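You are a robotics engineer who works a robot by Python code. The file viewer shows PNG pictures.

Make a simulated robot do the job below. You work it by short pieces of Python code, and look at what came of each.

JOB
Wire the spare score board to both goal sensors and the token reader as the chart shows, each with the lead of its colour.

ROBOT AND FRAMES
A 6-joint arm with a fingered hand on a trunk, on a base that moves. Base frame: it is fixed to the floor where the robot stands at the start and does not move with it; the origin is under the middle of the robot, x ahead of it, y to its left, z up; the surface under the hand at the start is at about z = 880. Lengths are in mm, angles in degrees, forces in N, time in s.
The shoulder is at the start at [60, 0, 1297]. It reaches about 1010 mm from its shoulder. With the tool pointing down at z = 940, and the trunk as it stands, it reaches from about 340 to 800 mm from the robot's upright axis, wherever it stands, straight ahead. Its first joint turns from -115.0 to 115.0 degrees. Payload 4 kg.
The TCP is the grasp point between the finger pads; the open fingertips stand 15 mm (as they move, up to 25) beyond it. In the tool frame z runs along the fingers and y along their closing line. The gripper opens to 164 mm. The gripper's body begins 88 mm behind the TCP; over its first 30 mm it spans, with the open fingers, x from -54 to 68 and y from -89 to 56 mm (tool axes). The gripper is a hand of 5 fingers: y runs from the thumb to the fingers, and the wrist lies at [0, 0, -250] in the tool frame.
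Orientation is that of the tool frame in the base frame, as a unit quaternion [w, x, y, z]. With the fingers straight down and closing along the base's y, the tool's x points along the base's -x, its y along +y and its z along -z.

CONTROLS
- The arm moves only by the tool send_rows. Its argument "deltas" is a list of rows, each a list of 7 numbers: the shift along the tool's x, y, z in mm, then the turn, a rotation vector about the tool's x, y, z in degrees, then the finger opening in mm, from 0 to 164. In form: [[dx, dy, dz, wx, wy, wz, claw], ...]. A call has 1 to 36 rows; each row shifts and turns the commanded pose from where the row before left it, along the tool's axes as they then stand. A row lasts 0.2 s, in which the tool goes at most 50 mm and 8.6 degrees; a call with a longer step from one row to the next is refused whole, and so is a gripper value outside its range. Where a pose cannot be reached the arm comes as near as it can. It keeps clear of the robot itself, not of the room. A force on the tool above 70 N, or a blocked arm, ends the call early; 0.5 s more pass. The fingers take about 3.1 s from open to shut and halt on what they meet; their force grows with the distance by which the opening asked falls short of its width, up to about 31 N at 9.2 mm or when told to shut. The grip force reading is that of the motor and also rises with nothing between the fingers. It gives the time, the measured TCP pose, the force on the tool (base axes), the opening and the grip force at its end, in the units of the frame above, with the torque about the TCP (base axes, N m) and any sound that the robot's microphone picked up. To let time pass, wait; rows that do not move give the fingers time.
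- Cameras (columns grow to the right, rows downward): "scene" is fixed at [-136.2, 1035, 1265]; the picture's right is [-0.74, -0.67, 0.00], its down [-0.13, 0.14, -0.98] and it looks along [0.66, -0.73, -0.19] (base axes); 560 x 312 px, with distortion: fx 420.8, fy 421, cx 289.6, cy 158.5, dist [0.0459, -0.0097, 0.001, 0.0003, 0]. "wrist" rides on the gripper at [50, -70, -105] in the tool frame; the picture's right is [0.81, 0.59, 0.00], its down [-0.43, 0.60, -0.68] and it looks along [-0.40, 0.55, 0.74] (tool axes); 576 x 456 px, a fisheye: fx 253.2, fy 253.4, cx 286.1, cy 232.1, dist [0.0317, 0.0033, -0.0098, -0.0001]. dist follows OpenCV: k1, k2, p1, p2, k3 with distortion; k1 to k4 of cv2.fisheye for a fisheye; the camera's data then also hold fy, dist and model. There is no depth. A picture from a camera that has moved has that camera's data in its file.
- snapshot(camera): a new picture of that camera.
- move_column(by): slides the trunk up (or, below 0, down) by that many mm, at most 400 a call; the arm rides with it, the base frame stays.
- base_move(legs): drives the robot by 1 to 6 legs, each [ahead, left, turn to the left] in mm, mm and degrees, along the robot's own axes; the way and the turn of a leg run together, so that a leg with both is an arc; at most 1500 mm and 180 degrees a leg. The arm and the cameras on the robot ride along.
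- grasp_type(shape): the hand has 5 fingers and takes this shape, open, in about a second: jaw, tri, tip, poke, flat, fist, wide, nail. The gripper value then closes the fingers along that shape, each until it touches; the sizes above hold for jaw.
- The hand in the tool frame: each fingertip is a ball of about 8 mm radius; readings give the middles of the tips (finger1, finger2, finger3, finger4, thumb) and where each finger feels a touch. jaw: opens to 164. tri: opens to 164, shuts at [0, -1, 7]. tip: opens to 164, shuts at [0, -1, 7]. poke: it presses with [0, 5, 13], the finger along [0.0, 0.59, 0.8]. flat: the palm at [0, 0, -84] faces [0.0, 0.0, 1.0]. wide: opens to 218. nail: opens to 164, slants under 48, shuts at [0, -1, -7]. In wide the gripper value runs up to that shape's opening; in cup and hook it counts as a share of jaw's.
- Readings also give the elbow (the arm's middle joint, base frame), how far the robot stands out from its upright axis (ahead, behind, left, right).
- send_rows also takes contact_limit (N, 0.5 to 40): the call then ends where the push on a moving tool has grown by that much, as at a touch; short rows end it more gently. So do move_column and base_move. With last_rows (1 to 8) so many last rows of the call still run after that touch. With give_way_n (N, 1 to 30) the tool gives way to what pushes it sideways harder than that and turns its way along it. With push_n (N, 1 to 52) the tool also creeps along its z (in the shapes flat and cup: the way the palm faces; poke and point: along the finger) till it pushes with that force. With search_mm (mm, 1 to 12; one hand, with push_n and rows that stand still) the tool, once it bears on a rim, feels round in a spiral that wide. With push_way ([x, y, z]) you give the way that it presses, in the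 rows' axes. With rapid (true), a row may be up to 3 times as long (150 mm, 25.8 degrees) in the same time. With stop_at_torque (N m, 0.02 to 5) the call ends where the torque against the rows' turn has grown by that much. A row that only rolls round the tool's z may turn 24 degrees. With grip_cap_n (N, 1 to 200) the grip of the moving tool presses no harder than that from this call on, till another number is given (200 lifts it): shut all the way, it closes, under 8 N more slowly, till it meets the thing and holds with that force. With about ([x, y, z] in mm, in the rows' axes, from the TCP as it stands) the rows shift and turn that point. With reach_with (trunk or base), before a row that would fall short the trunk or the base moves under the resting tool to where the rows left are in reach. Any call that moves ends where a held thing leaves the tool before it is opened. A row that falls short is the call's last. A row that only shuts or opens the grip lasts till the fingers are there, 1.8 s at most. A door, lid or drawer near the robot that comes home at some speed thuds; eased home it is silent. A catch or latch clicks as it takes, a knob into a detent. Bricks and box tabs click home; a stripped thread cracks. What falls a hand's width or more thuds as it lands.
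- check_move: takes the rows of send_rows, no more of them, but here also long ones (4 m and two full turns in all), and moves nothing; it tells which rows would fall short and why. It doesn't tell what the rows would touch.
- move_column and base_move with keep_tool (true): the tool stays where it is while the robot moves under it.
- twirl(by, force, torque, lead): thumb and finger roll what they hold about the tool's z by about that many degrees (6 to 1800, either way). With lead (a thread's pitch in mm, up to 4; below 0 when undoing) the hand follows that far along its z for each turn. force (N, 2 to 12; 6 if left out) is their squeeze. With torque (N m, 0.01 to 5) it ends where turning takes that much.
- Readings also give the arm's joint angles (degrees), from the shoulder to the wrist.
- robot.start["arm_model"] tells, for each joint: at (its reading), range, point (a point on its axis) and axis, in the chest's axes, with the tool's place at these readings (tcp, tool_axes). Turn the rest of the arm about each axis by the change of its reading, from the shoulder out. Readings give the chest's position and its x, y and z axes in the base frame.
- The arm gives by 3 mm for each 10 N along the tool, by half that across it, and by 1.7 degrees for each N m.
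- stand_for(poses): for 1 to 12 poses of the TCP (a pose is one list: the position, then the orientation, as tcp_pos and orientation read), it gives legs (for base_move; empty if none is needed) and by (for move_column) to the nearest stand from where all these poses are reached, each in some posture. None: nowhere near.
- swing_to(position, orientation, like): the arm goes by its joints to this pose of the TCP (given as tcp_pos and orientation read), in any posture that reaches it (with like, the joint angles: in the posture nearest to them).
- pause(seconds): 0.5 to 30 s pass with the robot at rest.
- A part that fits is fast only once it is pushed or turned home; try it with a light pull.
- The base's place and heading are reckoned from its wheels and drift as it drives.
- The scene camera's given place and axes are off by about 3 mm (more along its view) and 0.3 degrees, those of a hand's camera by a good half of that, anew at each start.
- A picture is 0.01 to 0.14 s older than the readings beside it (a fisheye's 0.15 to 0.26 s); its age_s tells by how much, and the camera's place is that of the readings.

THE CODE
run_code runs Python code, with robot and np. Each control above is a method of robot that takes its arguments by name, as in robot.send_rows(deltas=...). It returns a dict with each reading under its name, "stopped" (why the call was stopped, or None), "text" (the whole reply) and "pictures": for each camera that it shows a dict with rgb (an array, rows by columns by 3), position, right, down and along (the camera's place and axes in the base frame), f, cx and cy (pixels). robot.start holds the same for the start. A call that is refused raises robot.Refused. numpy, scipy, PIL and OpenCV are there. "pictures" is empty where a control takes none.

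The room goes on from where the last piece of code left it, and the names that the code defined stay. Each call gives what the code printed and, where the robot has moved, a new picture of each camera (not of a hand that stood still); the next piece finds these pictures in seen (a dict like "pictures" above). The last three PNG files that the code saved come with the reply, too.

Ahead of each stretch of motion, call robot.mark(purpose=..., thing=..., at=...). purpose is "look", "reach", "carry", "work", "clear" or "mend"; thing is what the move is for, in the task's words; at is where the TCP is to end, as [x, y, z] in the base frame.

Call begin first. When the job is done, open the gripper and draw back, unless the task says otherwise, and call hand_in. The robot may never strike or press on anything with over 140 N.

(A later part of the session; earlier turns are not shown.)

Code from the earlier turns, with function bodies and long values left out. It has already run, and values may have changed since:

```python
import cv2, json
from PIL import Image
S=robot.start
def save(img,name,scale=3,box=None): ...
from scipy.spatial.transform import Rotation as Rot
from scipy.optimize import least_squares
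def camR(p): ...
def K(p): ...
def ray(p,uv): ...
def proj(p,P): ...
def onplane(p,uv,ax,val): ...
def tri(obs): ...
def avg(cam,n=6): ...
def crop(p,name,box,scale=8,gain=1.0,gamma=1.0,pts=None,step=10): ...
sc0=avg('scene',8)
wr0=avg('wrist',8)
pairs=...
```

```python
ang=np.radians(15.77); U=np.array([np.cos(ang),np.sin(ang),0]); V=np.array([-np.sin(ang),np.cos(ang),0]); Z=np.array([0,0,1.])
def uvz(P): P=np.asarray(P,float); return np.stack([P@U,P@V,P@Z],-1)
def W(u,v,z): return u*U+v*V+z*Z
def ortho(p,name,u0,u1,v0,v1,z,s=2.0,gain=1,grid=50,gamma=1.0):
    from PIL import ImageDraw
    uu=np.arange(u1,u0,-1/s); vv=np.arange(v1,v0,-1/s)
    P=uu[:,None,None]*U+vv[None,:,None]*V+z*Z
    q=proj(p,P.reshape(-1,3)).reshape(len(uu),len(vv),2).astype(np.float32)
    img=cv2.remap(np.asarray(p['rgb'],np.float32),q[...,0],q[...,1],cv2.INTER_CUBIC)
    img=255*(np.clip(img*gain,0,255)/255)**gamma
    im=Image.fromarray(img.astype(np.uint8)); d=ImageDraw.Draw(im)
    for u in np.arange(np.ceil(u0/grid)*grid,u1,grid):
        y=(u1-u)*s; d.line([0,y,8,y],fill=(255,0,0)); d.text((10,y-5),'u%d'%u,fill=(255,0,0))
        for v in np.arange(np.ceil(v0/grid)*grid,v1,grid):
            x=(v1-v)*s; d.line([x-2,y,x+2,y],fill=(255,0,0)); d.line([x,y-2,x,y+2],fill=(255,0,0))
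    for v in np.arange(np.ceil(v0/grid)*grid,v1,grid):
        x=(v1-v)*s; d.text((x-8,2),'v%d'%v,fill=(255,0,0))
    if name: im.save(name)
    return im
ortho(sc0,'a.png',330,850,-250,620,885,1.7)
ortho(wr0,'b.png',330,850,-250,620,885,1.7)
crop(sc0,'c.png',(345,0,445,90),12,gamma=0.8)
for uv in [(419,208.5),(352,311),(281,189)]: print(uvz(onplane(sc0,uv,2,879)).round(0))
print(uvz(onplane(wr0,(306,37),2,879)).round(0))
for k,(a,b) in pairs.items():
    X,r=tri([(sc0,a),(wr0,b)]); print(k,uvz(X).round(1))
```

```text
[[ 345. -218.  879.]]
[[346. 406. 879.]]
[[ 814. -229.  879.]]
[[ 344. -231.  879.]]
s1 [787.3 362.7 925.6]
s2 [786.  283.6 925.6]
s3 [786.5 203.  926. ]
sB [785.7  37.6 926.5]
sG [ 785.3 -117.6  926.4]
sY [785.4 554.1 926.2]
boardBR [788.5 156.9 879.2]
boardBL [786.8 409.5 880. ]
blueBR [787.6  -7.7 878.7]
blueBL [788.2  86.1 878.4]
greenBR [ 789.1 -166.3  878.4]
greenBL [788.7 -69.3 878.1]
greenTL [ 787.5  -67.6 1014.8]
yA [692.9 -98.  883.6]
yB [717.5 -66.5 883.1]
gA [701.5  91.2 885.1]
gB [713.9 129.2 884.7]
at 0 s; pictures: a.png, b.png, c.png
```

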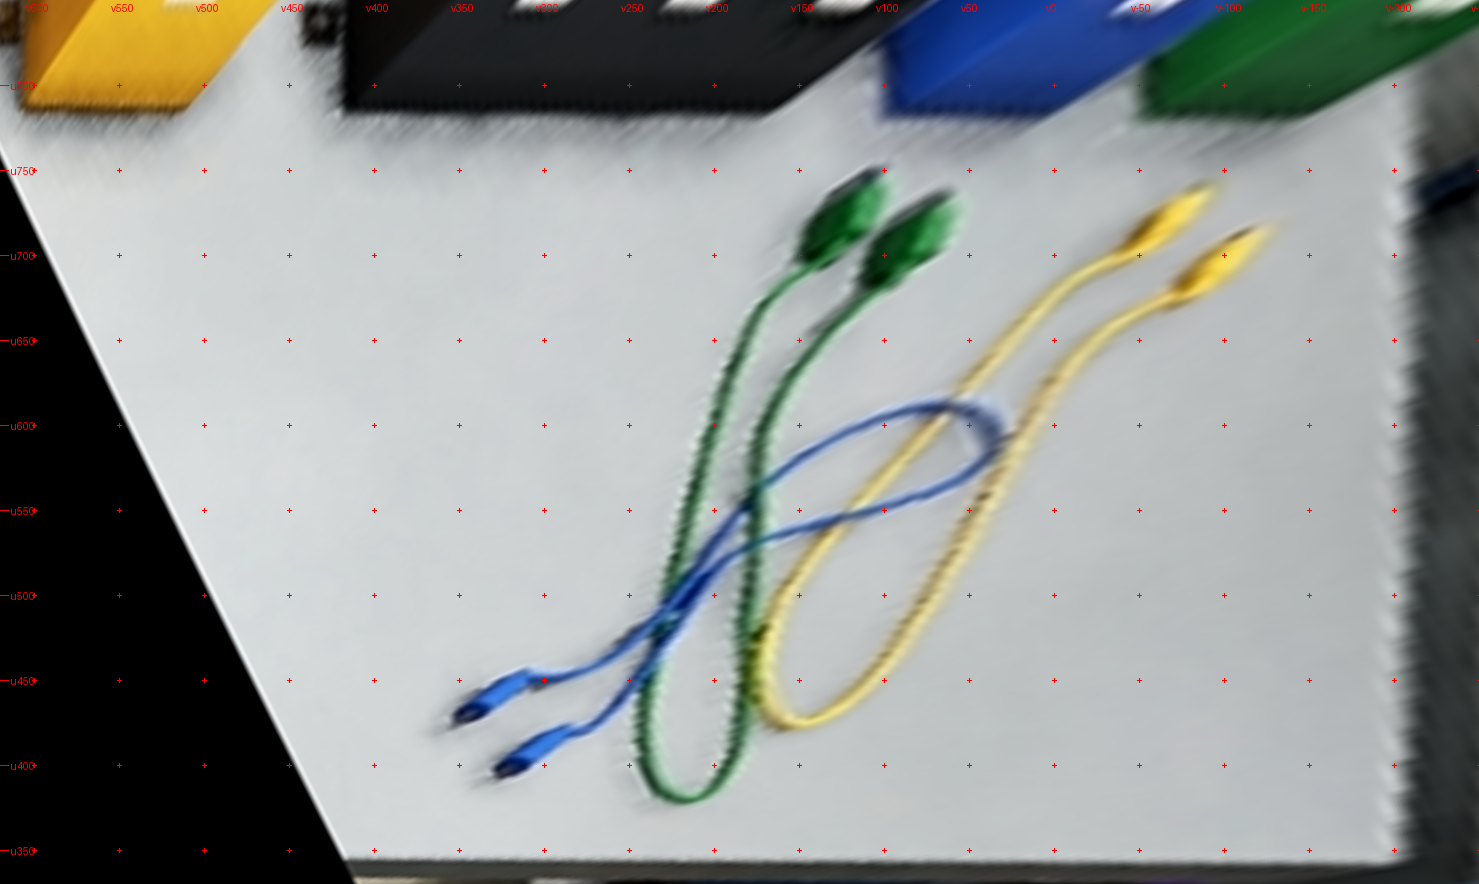

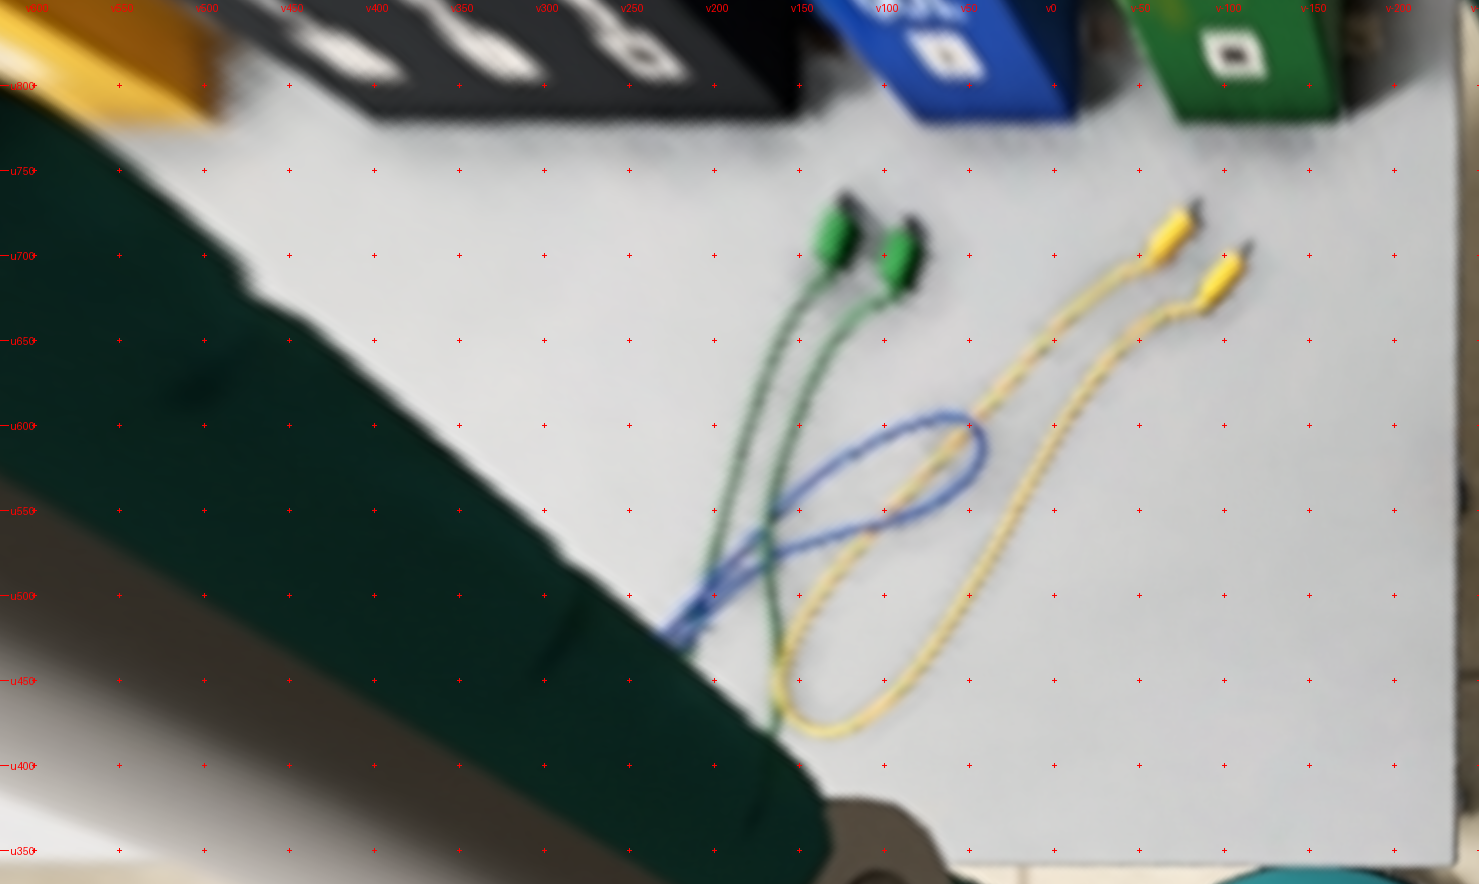

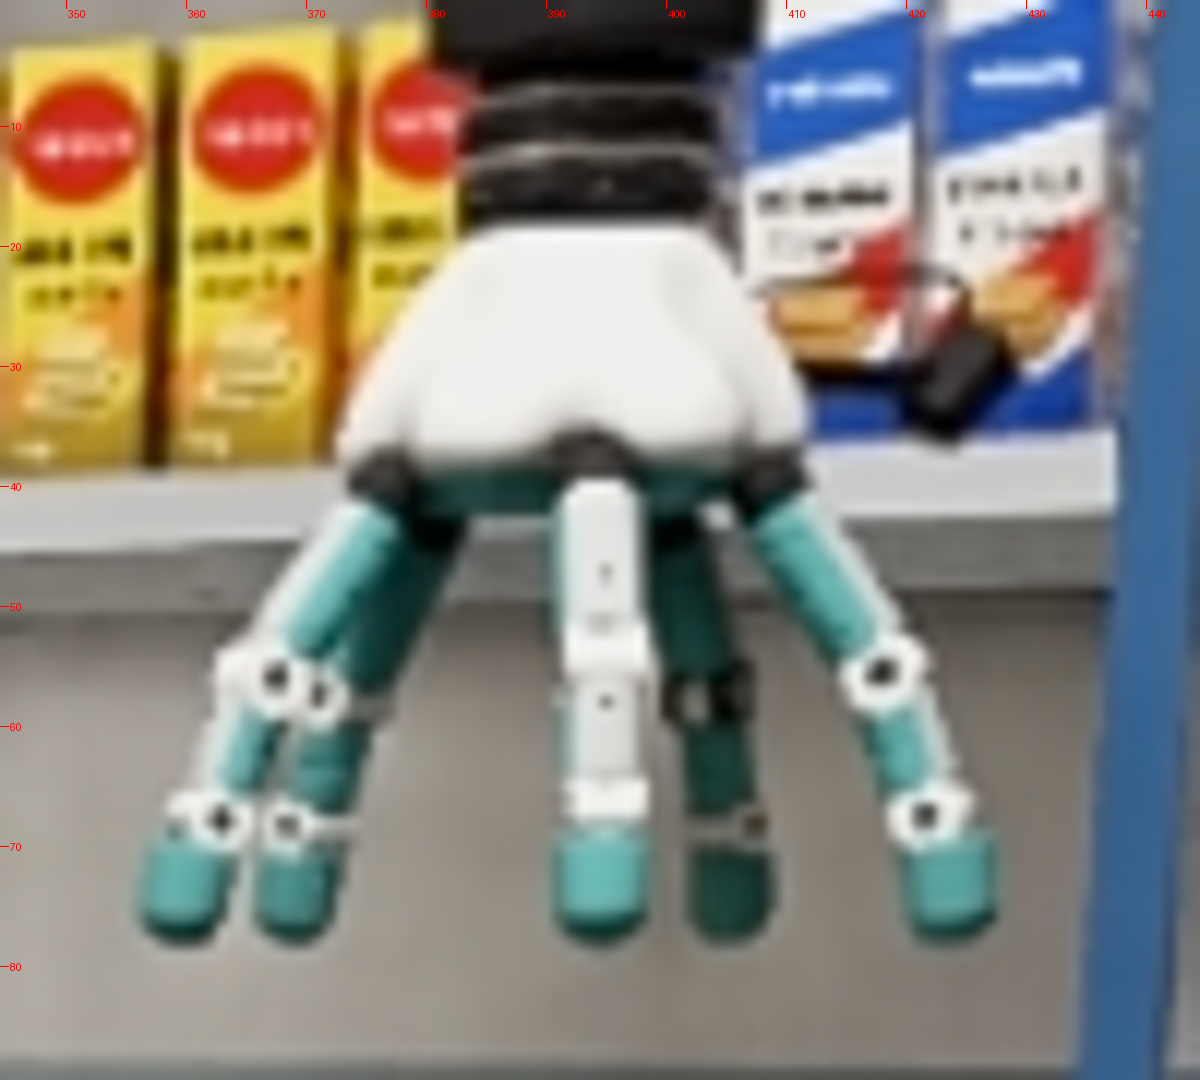

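```python
AM=S['arm_model']; idx=[0,1,3,4,5,6]
q0=np.array(AM['at'])[idx]; rng=np.array(AM['range'])[idx]; PT=np.array(AM['point'])[idx]; AX=np.array(AM['axis'])[idx]
AX/=np.linalg.norm(AX,axis=1)[:,None]
T0=np.array(AM['tcp']); R0=np.array(AM['tool_axes']).T
def fk(q,full=False):
    R=np.eye(3); t=np.zeros(3); pts=[]
    for i in range(6):
        pts.append(R@PT[i]+t)
        Ri=Rot.from_rotvec(AX[i]*np.radians(q[i]-q0[i])).as_matrix()
        t=t+R@(PT[i]-Ri@PT[i]); R=R@Ri
    if full: return R@T0+t,R@R0,pts
    return R@T0+t,R@R0
def Rz(a): return Rot.from_euler('z',a,degrees=True).as_matrix()
def ik(P,R,chest,head,seed):
    Pc=Rz(-head)@(np.array(P)-chest); Rc=Rz(-head)@R
    def f(q):
        p,r=fk(q); return np.r_[p-Pc,300*Rot.from_matrix(r@Rc.T).as_rotvec()]
    s=least_squares(f,seed,method='lm'); return s.x,np.linalg.norm(s.fun)
def wrap(a): return (np.array(a)+180)%360-180
def ik2(P,R,chest,head):
    Pc=Rz(-head)@(np.array(P)-chest); w=Pc-250*(Rz(-head)@R)[:,2]
    q,e=ik(P,R,chest,head,np.array([-np.degrees(np.arctan2(w[1],w[0]-59)),30,100,40,40,0]))
    q=wrap(q); q2=q.copy(); q2[3]+=180; q2[4]*=-1; q2[5]+=180; q2=wrap(q2)
    if q[4]<0: q,q2=q2,q
    return q,q2,e
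def margin(q): return np.min(np.minimum(q-rng[:,0],rng[:,1]-q))
A0=15.77
def Rhand(yaw,al,roll=0):
    # yaw in table frame; al = dip of tool z; roll about the horizontal heading
    y=np.radians(yaw+A0); a=np.radians(al); h=np.array([np.cos(y),np.sin(y),0])
    z=h*np.cos(a)-Z*np.sin(a); yy=-h*np.sin(a)-Z*np.cos(a); x=np.cross(yy,z)
    return Rot.from_rotvec(h*np.radians(roll)).as_matrix()@np.array([x,yy,z]).T
PIN=np.array([0,20.6,12.])
tg={'bA':(440,330,887,123),'bB':(408,305,887,123),'yA':(693,-98,887,-38),'yB':(717,-66,887,-38),'gA':(701,91,887,-19),'gB':(714,129,887,-19),
'sY':(765,554,926,0),'s1':(765,363,926,0),'s2':(765,283,926,0),'s3':(765,203,926,0),'sB':(765,38,926,0),'sG':(765,-117,926,0)}
np.set_printoptions(suppress=True,linewidth=160)
for bu,bv,hz in [(0,0,1297),(0,0,1050),(0,200,1297),(0,200,1050)]:
    print('base',bu,bv,hz)
    for k,(u,v,z,yw) in tg.items():
        R=Rhand(yw,30); P=W(u,v,z)-R@PIN
        q,q2,e=ik2(P,R,W(bu,bv,hz),0)
        print(' ',k,q.round(0),round(margin(q)),q2[3:].round(0),round(margin(q2)),round(e,1))
```

```text
base 0 0 1297
  bA [-34.  68.  91.  65.  68.  23.] 13 [-115.  -68. -157.] 13 0.0
  bB [-32.  65.  98.  66.  66.  18.] 15 [-114.  -66. -162.] 10 0.0
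  yA [ -22.   64.  102. -128.   51.  -13.] 30 [ 52. -51. 167.] 5 0.0
  yB [ -26.   65.   97. -122.   49.  -17.] 32 [ 58. -49. 163.] 9 0.0
  gA [ -38.   64.  101. -132.   50.  -13.] 31 [ 48. -50. 167.] 5 0.0
  gB [ -41.   66.   96. -125.   48.  -17.] 33 [ 55. -48. 163.] 9 0.0
  sY [-65. 100.  12. -70.  42. -88.] 10 [110. -42.  92.] 10 21.2
  s1 [ -53.   71.   72. -115.   36.  -39.] 45 [ 65. -36. 141.] 31 0.0
  s2 [ -47.   66.   83. -131.   36.  -26.] 33 [ 49. -36. 154.] 18 0.0
  s3 [ -40.   63.   92. -145.   38.  -16.] 19 [ 35. -38. 164.] 8 0.0
  sB [ -22.   60.  101. -172.   41.   -3.] -8 [  8. -41. 177.] -5 0.0
  sG [ -4.  60. 100. 164.  40.   6.] 0 [ -16.  -40. -174.] -2 0.0
base 0 0 1050
  bA [-34.  35. 104.  59.  76.  40.] 5 [-121.  -76. -140.] 5 0.0
  bB [-32.  31. 112.  59.  76.  37.] 5 [-121.  -76. -143.] 5 0.0
  yA [ -22.   28.  116. -109.   40.  -39.] 31 [ 71. -40. 141.] 31 0.0
  yB [ -26.   32.  111. -103.   41.  -44.] 36 [ 77. -41. 136.] 36 0.0
  gA [ -38.   29.  115. -112.   38.  -39.] 32 [ 68. -38. 141.] 31 0.0
  gB [ -41.   32.  110. -106.   39.  -44.] 37 [ 74. -39. 136.] 36 0.0
  sY [ -65.   90.   -4.  -51.   58. -117.] -6 [129. -58.  63.] -6 0.0
  s1 [-53.  44.  82. -90.  32. -69.] 49 [ 90. -32. 111.] 49 0.0
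  s2 [ -47.   37.   93. -103.   28.  -59.] 53 [ 77. -28. 121.] 51 0.0
  s3 [ -40.   32.  102. -118.   24.  -47.] 45 [ 62. -24. 133.] 39 0.0
  sB [ -22.   27.  111. -162.   18.  -14.] 2 [ 18. -18. 166.] 6 0.0
  sG [ -4.  28. 109. 149.  19.  24.] 15 [ -31.  -19. -156.] 16 0.0
base 0 200 1297
  bA [-12.  66.  96.  47.  72.  15.] 9 [-133.  -72. -165.] 7 0.0
  bB [ -8.  64. 102.  45.  70.  12.] 11 [-135.  -70. -168.] 4 0.0
  yA [   2.   65.   99. -155.   45.   -8.] 9 [ 25. -45. 172.] 0 0.0
  yB [  -2.   66.   96. -148.   44.  -11.] 16 [ 32. -44. 169.] 3 0.0
  gA [ -13.   62.  108. -162.   50.   -4.] 2 [ 18. -50. 176.] -4 0.0
  gB [ -18.   63.  105. -156.   49.   -6.] 8 [ 24. -49. 174.] -2 0.0
  sY [ -53.   71.   73. -117.   36.  -38.] 45 [ 63. -36. 142.] 30 0.0
  s1 [ -36.   62.   95. -152.   39.  -12.] 12 [ 28. -39. 168.] 4 0.0
  s2 [ -27.   60.  100. -165.   40.   -6.] -1 [ 15. -40. 174.] -2 0.0
  s3 [ -18.   59.  102. -177.   41.   -1.] -13 [  3. -41. 179.] -7 0.0
  sB [  1.  61.  97. 157.  39.   9.] 7 [ -23.  -39. -171.] 1 0.0
  sG [ 16.  66.  83. 131.  36.  26.] 33 [ -49.  -36. -154.] 18 0.0
base 0 200 1050
  bA [-12.  32. 109.  44.  86.  30.] -5 [-136.  -86. -150.] -5 0.0
  bB [ -9.  29. 115.  41.  86.  27.] -5 [-139.  -86. -153.] -5 0.0
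  yA [   2.   31.  112. -139.   27.  -27.] 25 [ 41. -27. 153.] 19 0.0
  yB [  -2.   32.  109. -130.   28.  -33.] 34 [ 50. -28. 147.] 25 0.0
  gA [ -13.   25.  121. -150.   29.  -18.] 14 [ 30. -29. 162.] 10 0.0
  gB [ -18.   27.  119. -141.   30.  -24.] 23 [ 39. -30. 156.] 16 0.0
  sY [-53.  43.  84. -91.  31. -68.] 50 [ 89. -31. 112.] 50 0.0
  s1 [ -36.   30.  105. -127.   22.  -40.] 37 [ 53. -22. 140.] 32 0.0
  s2 [ -27.   28.  109. -149.   19.  -24.] 15 [ 31. -19. 156.] 16 0.0
  s3 [ -18.   27.  111. -173.   18.   -5.] -9 [  7. -18. 175.] -3 0.0
  sB [  1.  29. 107. 136.  21.  34.] 28 [ -44.  -21. -146.] 26 0.0
  sG [ 16.  37.  93. 103.  27.  59.] 54 [ -77.  -27. -121.] 51 0.0
at 0 s; pictures: none, as the robot has not moved
```

```python
def q2R(q): return Rot.from_quat([q[1],q[2],q[3],q[0]]).as_matrix()
def R2q(R):
    x,y,z,w=Rot.from_matrix(R).as_quat(); return [float(w),float(x),float(y),float(z)]
class St: pass
st=St(); st.r=S; st.P=np.array(S['tcp_pos']); st.R=q2R(S['orientation']); st.w=164
def meas(r=None):
    r=r or st.r; return np.array(r['tcp_pos']),q2R(r['orientation'])
def joints(r=None): return np.array((r or st.r)['joint angles'])[idx]
def chest(r=None):
    r=r or st.r; return np.array(r['chest position']),r['robot x, y, heading'][2]
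def mkrows(poses):
    P,R=st.P.copy(),st.R.copy(); rows=[]
    for p,r,w in poses:
        d=R.T@(p-P); wv=np.degrees(Rot.from_matrix(R.T@r).as_rotvec())
        rows.append([*map(float,d),*map(float,wv),float(w)]); P,R=p,r
    return rows
def show(r):
    P,R=meas(r)
    print('t',r['clock'],'stopped',r['stopped'],'| tcp uvz',uvz(P).round(1),'err',uvz(P-st.P).round(1),np.degrees(Rot.from_matrix(R@st.R.T).as_rotvec()).round(1))
    print('  F uvz',uvz(r['ft_force']).round(1),'T',r['torque'],'w',r['width'],'ff',r['finger_force'],'q',joints(r),'chest z',r['chest position'][2])
    print('  tips',r['fingertips'])
    for k in r:
        if k not in S and k!='pictures': print('  ',k,':',r[k])
def go(poses,**kw):
    rows=mkrows(poses); r=robot.send_rows(deltas=rows,**kw); st.r=r
    st.P,st.R,st.w=poses[-1][0].copy(),poses[-1][1].copy(),poses[-1][2]
    show(r)
    if r['stopped']: st.P,st.R=meas(r)
    return r
def ease(n):
    t=np.arange(1,n+1)/n
    a=0.25; v=1/(1-a)
    return np.where(t<a,v*t*t/(2*a),np.where(t>1-a,1-v*(1-t)**2/(2*a),v*(t-a/2)))
def jpath(P,R,seed,w,n,bump=0):
    c,h=chest(); qa,_=ik(st.P,st.R,c,h,joints()); qb,e=ik(P,R,c,h,seed)
    print('q',qa.round(0),'->',qb.round(0),'margin',round(margin(qb)),round(e,2))
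    out=[]
    for s in ease(n):
        p,r=fk(qa+(qb-qa)*s); out.append((Rz(h)@p+c+Z*bump*np.sin(np.pi*s),Rz(h)@r,st.w+(w-st.w)*min(1,s*1.3)))
    out[-1]=(P,R,w); return out
def stats(poses):
    rows=np.array(mkrows(poses)); print('n',len(rows),'max step',np.linalg.norm(rows[:,:3],axis=1).max().round(1),np.linalg.norm(rows[:,3:6],axis=1).max().round(1))
Rb=Rhand(123,30); Ph=W(440+14,330-22,887+55)-Rb@PIN
path=jpath(Ph,Rb,np.array([-34,60,91,65,68,23]),56,26); stats(path)
print(np.array([uvz(p) for p,_,_ in path[::3]]).round(0))
print(robot.check_move(deltas=mkrows(path))['text'])
robot.mark(purpose='reach',thing='blue lead, first plug',at=Ph.tolist())
r=robot.grasp_type(shape='tri'); st.r=r; show(r)
```

```text
q [  10.   -0.  113.    0.   67. -100.] -> [-31.  60.  95.  61.  70.  26.] margin 11 0.0
n 26 max step 32.9 8.1
[[ 441. -201. 1276.]
 [ 459. -173. 1257.]
 [ 490. -108. 1217.]
 [ 514.  -25. 1170.]
 [ 523.   60. 1124.]
 [ 517.  143. 1077.]
 [ 497.  222. 1029.]
 [ 470.  281.  987.]
 [ 455.  306.  967.]]
every row is in reach
fingertips at the last pose, as now bent (base frame): [[393.0, 497.0, 985.0], [410.0, 439.0, 898.0], [340.0, 359.0, 898.0], [281.0, 369.0, 985.0], [314.0, 453.0, 1039.0]]
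t 0.9 stopped None | tcp uvz [ 440.  -202.8 1277.5] err [0.3 0.1 0.4] [-0.1  0.1  0. ]
  F uvz [ 0.5 -0.  -0.4] T [0.02, -0.01, -0.02] w 164.0 ff 0.0 q [  10.2   -0.3  113.4   -0.1   66.9 -100.1] chest z 1297.3
  tips [[109.0, -34.8, -6.8], [53.0, 72.8, 6.4], [-53.2, 73.0, 7.6], [-109.5, -34.8, -7.2], [-0.3, -89.8, 6.8]]
at 1 s; pictures: scene, wrist
```

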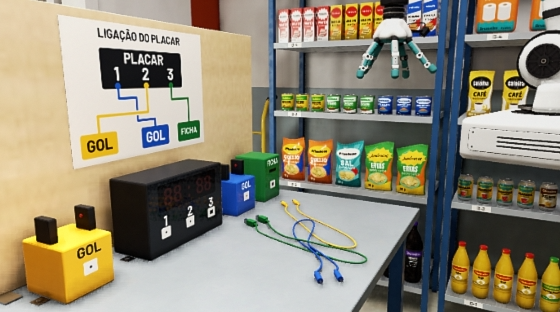

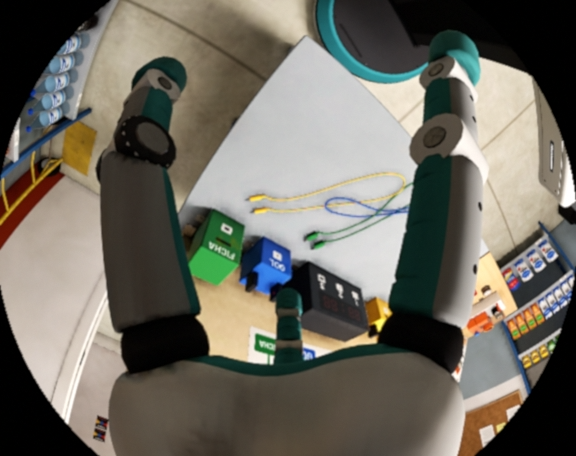

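```python
r=go(path)
w1=avg('wrist',5); s1=avg('scene',5); rd1=st.r
crop(w1,'a.png',(100,20,500,420),3,step=20)
crop(s1,'b.png',(240,150,420,312),7)
```

```text
t 7.2 stopped None | tcp uvz [452.5 305.8 964.1] err [-1.6 -2.1 -1.7] [0.1 0.1 0.1]
  F uvz [0.3 0.3 0.3] T [-0.02, -0.01, 0.01] w 56.7 ff 0.1 q [-31.   59.8  95.2  61.4  70.1  25.1] chest z 1296.9
  tips [[113.2, -36.4, -10.6], [21.1, 29.7, 5.4], [-20.7, 28.6, 7.5], [-112.8, -37.2, -10.9], [-0.1, -36.3, 6.0]]
   joints allow a turn about the tool's z of : [140.0, -190.0]
at 7 s; pictures: scene, wrist, a.png, b.png
```

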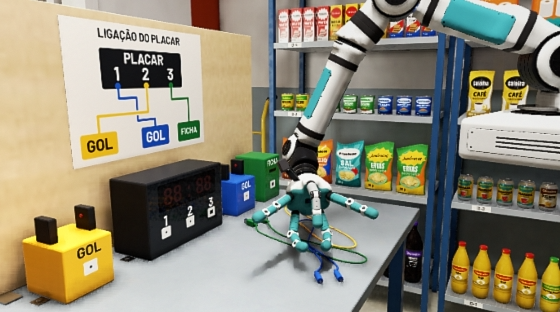

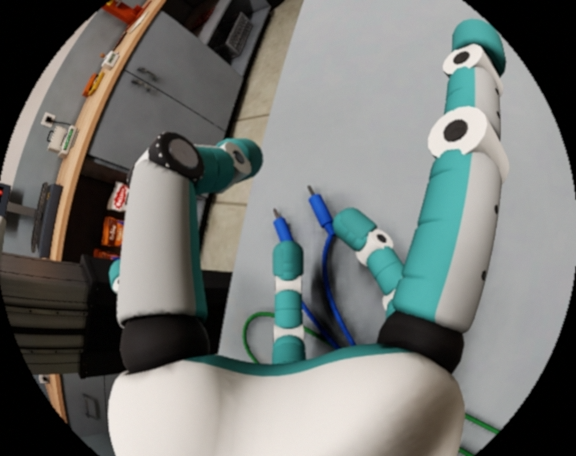

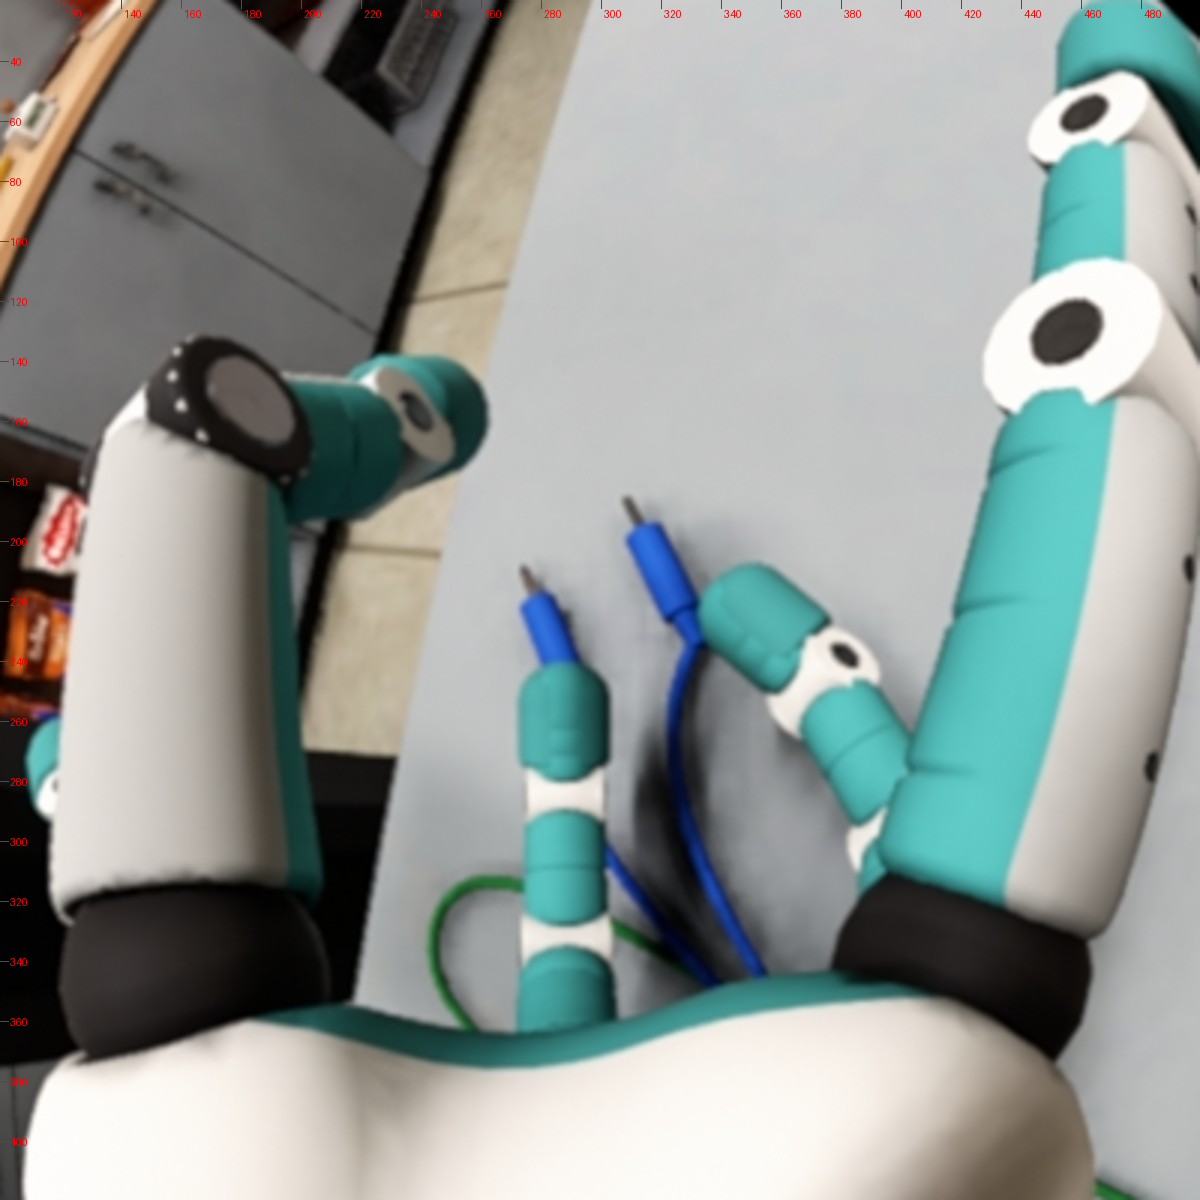

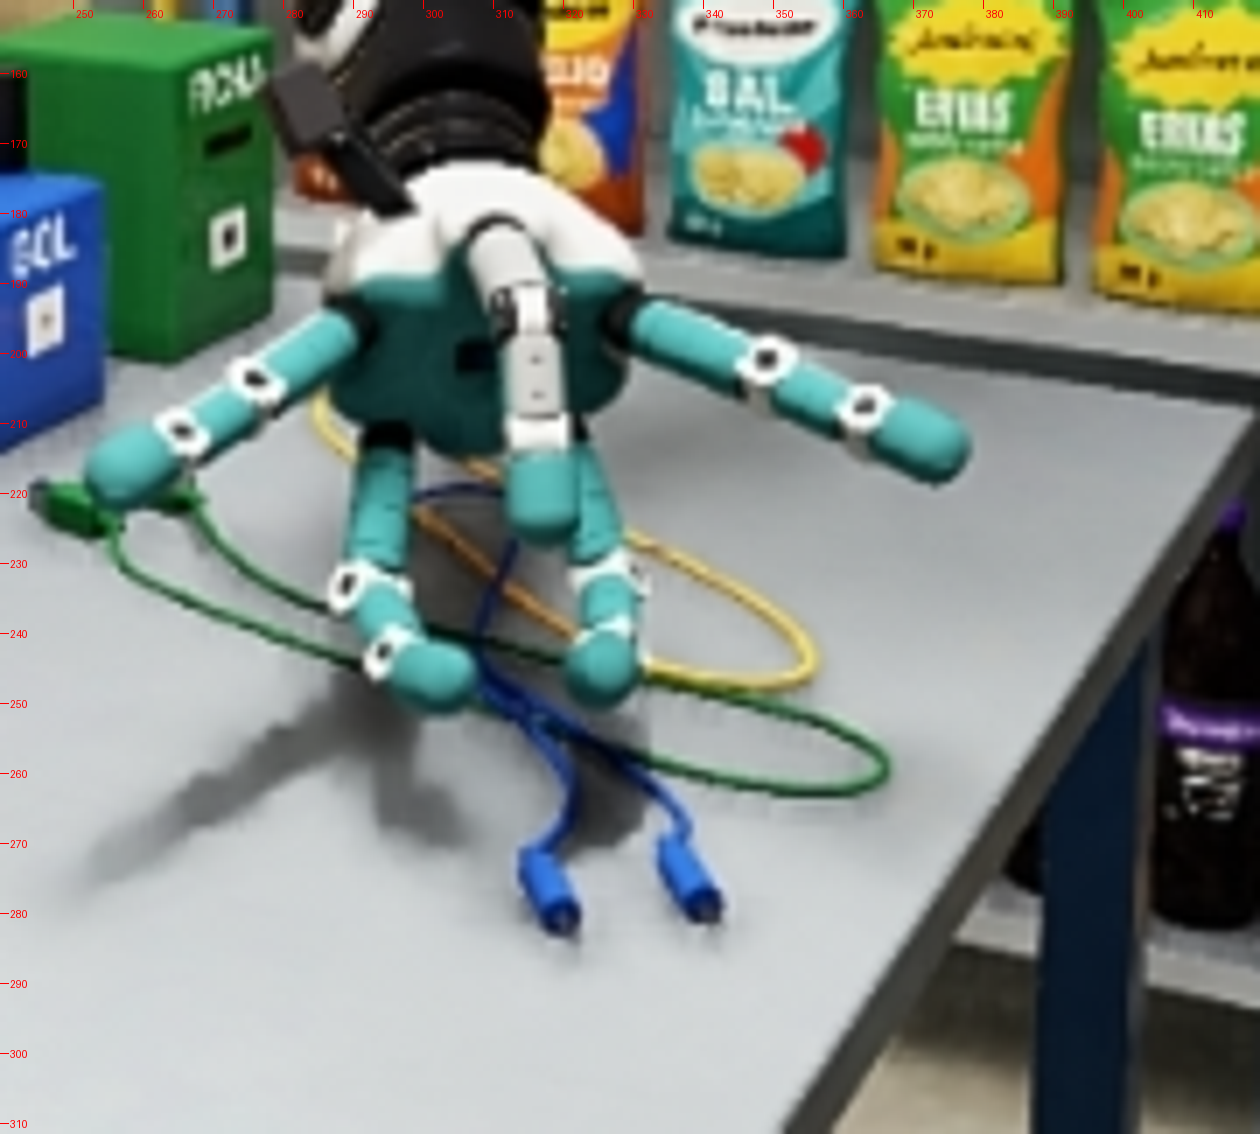

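```python
def tipsW(r=None):
    r=r or st.r; P,R=meas(r); return P+np.array(r['fingertips'])@R.T
def toolcam(p,r=None):
    P,R=meas(r); q=dict(p); q['position']=R.T@(p['position']-P)
    for k in('right','down','along'): q[k]=R.T@p[k]
    return q
tc=toolcam(w1); print({k:np.round(tc[k],3) for k in('position','right','down','along')})
tc0=toolcam(wr0,S); print({k:np.round(tc0[k],3) for k in('position','right','down','along')})
crop(w1,'a.png',(250,170,410,310),9,pts=proj(w1,tipsW()))
crop(s1,'b.png',(240,180,390,295),10,pts=proj(s1,tipsW()))
crop(w1,'c.png',(110,110,280,240),8,pts=proj(w1,tipsW()))
print('thumb PIP',onplane(tc,(183,151),0,11).round(1),'DIP',onplane(tc,(238,156),0,10).round(1))
```

```text
{'position': array([  51.615,  -70.216, -103.56 ]), 'right': array([0.809, 0.588, 0.002]), 'down': array([-0.431,  0.595, -0.678]), 'along': array([-0.399,  0.548,  0.735])}
{'position': array([  51.6  ,  -67.391, -104.535]), 'right': array([0.809, 0.587, 0.002]), 'down': array([-0.433,  0.598, -0.675]), 'along': array([-0.397,  0.545,  0.738])}
thumb PIP [[ 11.  -64.9 -38.7]] DIP [[ 10.  -46.1 -10.8]]
at 7 s; pictures: a.png, b.png, c.png
```

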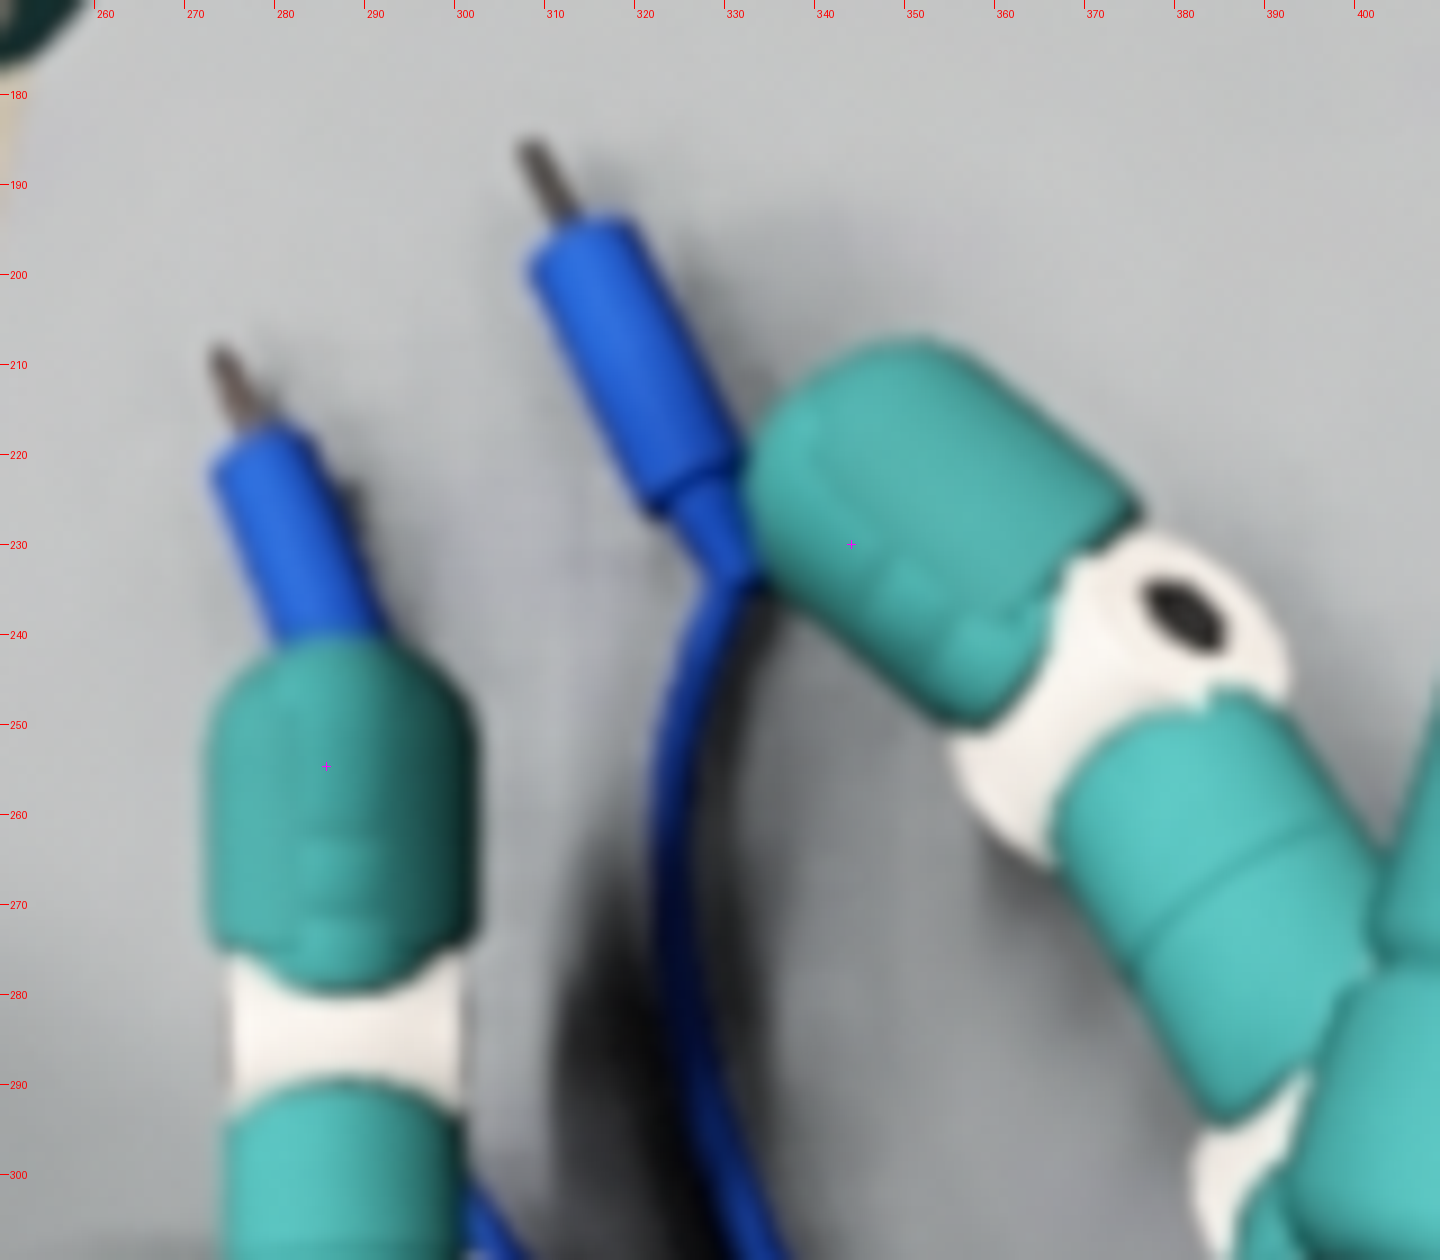

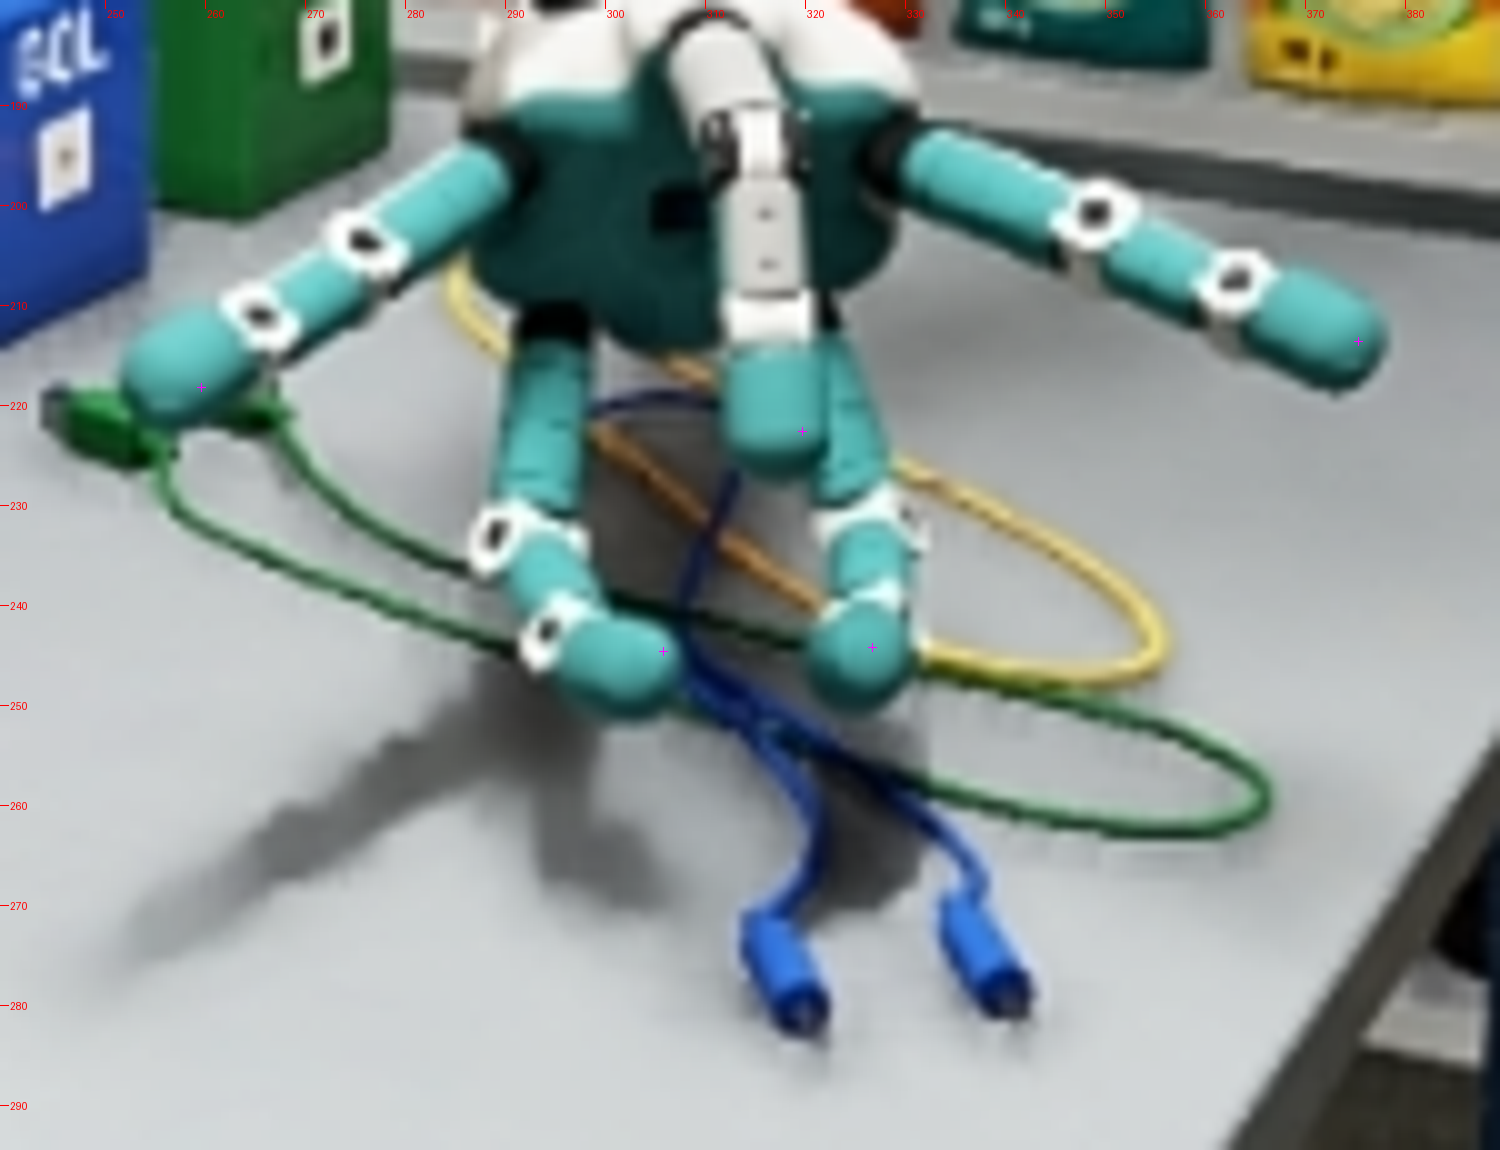

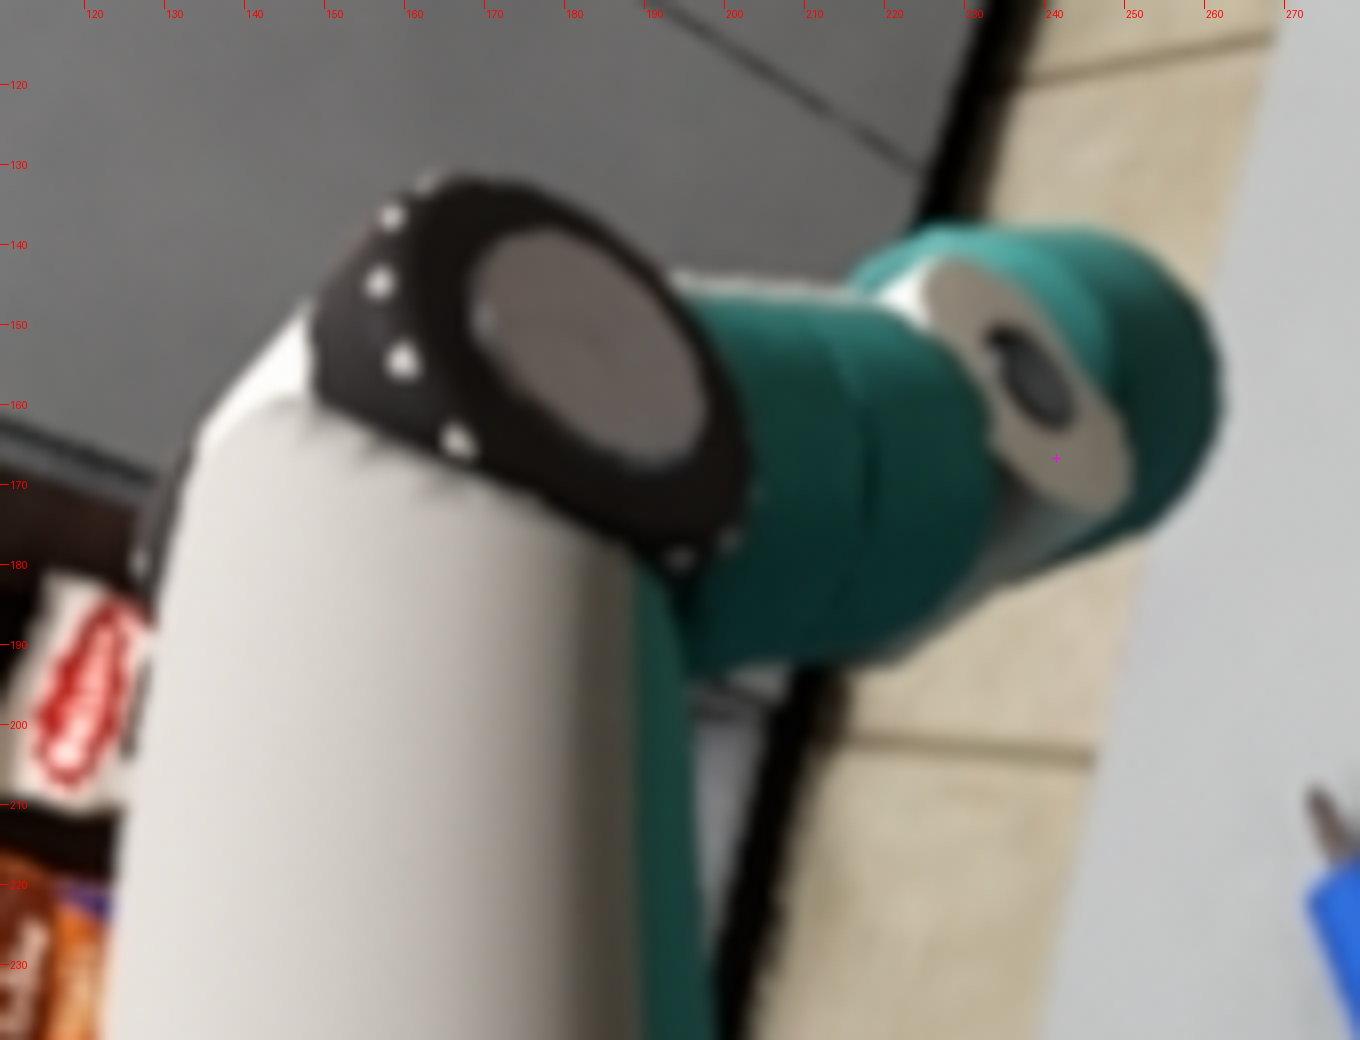

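```python
# rough correction of the scene camera from the seen finger tips
vis=np.array([(257.0,216.6),(302.2,246.2),(325.4,245.2),(373.0,213.4),(317.0,221.8)])
print((proj(s1,tipsW())-vis).round(1))
def corr(p,x):
    q=dict(p); dR=Rot.from_rotvec(np.radians(x[:3])).as_matrix()
    for k,a in zip(('right','down','along'),camR(p)): q[k]=dR@a
    q['position']=p['position']+np.array(x[3:6]); return q
def f(x):
    c=corr(sc0,x); res=[((proj(c,tipsW())-vis)/0.7).ravel(),x[:3]/0.3,x[3:6]/3]
    w=corr(wr0,x[6:12]); res+=[x[6:9]/0.25,x[9:12]/2]
    for k,(a,b) in pairs.items():
        A=np.zeros((3,3));bb=np.zeros(3)
        for p,uv in((c,a),(w,b)):
            d=ray(p,uv)[0]; M=np.eye(3)-np.outer(d,d); A+=M;bb+=M@p['position']
        X=np.linalg.solve(A,bb); res+=[(proj(c,X)[0]-a)/0.5,(proj(w,X)[0]-b)/0.5]
    return np.concatenate(res)
sol=least_squares(f,np.zeros(12)); XS=sol.x[:6]; XW0=sol.x[6:]; print(sol.x.round(2),sol.cost)
scC=corr(sc0,XS); wrC=corr(wr0,XW0)
pos0={}
for k,(a,b) in pairs.items():
    X,r=tri([(scC,a),(wrC,b)]); pos0[k]=uvz(X); print(k,uvz(X).round(1),r)
print('plug A')
for nm,a,b in [('tip',(320.6,281.9),(308.3,186)),('front',(319.3,280.4),(313.4,196)),('rear',(316.0,273.2),(326.6,224.5))]:
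    X,r=tri([(scC,a),(w1,b)]); print(nm,uvz(X).round(1),r, uvz(onplane(w1,b,2,885)).round(1))
print('relief end',uvz(onplane(w1,(331.5,233.5),2,885)).round(1))
print('B tip',uvz(onplane(w1,[(273.8,208.7),(278.4,219)],2,885)).round(1))
print('width',np.linalg.norm(np.diff(onplane(w1,[(314.3,212.0),(325.6,206.6)],2,885),axis=0)))
ts=toolcam(scC,rd1)
n2=np.array([np.sin(np.radians(54)),-np.cos(np.radians(54)),0]); e2=np.array([np.cos(np.radians(54)),np.sin(np.radians(54)),0])
for nm,p,uv in [('PIP s',ts,(289,233)),('DIP s',ts,(294.3,242.5)),('DIP w',tc,(381,238))]:
    d=ray(p,uv)[0]; t=(9-p['position']@n2)/(d@n2); X=p['position']+t*d; print(nm,round(X@e2,1),round(X[2],1))
X,r=tri([(ts,(294.3,242.5)),(tc,(381,238))]); print('DIP',X@e2,X@n2,X[2],r)
n1=np.array([np.sin(np.radians(18)),np.cos(np.radians(18)),0]); e1=np.array([np.cos(np.radians(18)),-np.sin(np.radians(18)),0])
for nm,a,b in [('f1 PIP',(275.8,203.6),(455,130)),('f1 DIP',(265.5,211),(460.8,57))]:
    X,r=tri([(ts,a),(tc,b)]); print(nm,X@e1,X@n1,X[2],r)
```

```text
[[ 2.7  1.6]
 [ 3.7 -1.5]
 [ 1.3 -0.9]
 [ 2.4  0.2]
 [ 2.8  0.9]]
[-0.18  0.17 -0.15  0.21 -3.   -1.57  0.19 -0.05 -0.05  0.22  0.24  1.29] 15.201687084346784
s1 [784.4 360.4 927.8] [array([0.3, 0.4]), array([-0.1,  0.3])]
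s2 [783.  281.5 927.8] [array([0.3, 0.4]), array([-0.1,  0.3])]
s3 [783.3 201.2 928.2] [array([0.1, 0.1]), array([-0. ,  0.1])]
sB [782.   36.4 928.9] [array([0.2, 0.2]), array([-0.1,  0.3])]
sG [ 781.1 -118.   929. ] [array([0.1, 0.1]), array([-0.1,  0.2])]
sY [782.8 551.3 928.4] [array([-0., -0.]), array([ 0., -0.])]
boardBR [785.  155.4 881.7] [array([-0.3, -0.3]), array([ 0.1, -0.3])]
boardBL [783.9 407.2 882.5] [array([-0.3, -0.4]), array([ 0.1, -0.3])]
blueBR [783.6  -8.5 881.3] [array([-0.4, -0.4]), array([ 0.2, -0.5])]
blueBL [784.5  84.8 880.9] [array([0., 0.]), array([-0. ,  0.1])]
greenBR [ 784.6 -166.3  881.2] [array([-0.2, -0.2]), array([ 0.1, -0.3])]
greenBL [784.6 -69.9 880.7] [array([0.1, 0.1]), array([-0. ,  0.1])]
greenTL [ 783.5  -68.7 1017. ] [array([0.1, 0.1]), array([-0. ,  0.1])]
yA [689.3 -98.3 886.2] [array([-0., -0.]), array([ 0., -0.])]
yB [713.9 -67.  885.7] [array([0.1, 0. ]), array([-0. ,  0.1])]
gA [698.3  90.2 887.5] [array([-0.1, -0.1]), array([ 0. , -0.1])]
gB [710.7 128.  887.1] [array([-0.1, -0.1]), array([ 0. , -0.1])]
plug A
tip [420.  351.  888.6] [array([ 0.2, -0.1]), array([ 0.5, -0.2])] [[417.5 352.  885. ]]
front [425.9 342.7 886.5] [array([ 0.3, -0.1]), array([ 0.6, -0.2])] [[424.5 342.9 885. ]]
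rear [442.8 319.  886.8] [array([ 0.2, -0.1]), array([ 0.4, -0.2])] [[441.7 319.1 885. ]]
relief end [[447.5 312.2 885. ]]
B tip [[385.4 328.4 885. ]
 [393.  319.  885. ]]
width 11.122123037996275
PIP s 63.2 -38.0
DIP s 51.3 -5.6
DIP w 53.7 -5.2
DIP 52.34801723218748 9.147075256055304 -6.150906336080612 [array([-0.4,  0. ]), array([-1.4,  0.5])]
f1 PIP 81.66518872716517 -8.171250100523318 -49.23382314723384 [array([-0.4, -0.1]), array([-2.5,  1.3])]
f1 DIP 104.79343969960694 -7.959851731182231 -24.682146201712495 [array([-0.5, -0.2]), array([-2.3,  1.5])]
at 7 s; pictures: none, as the robot has not moved
```

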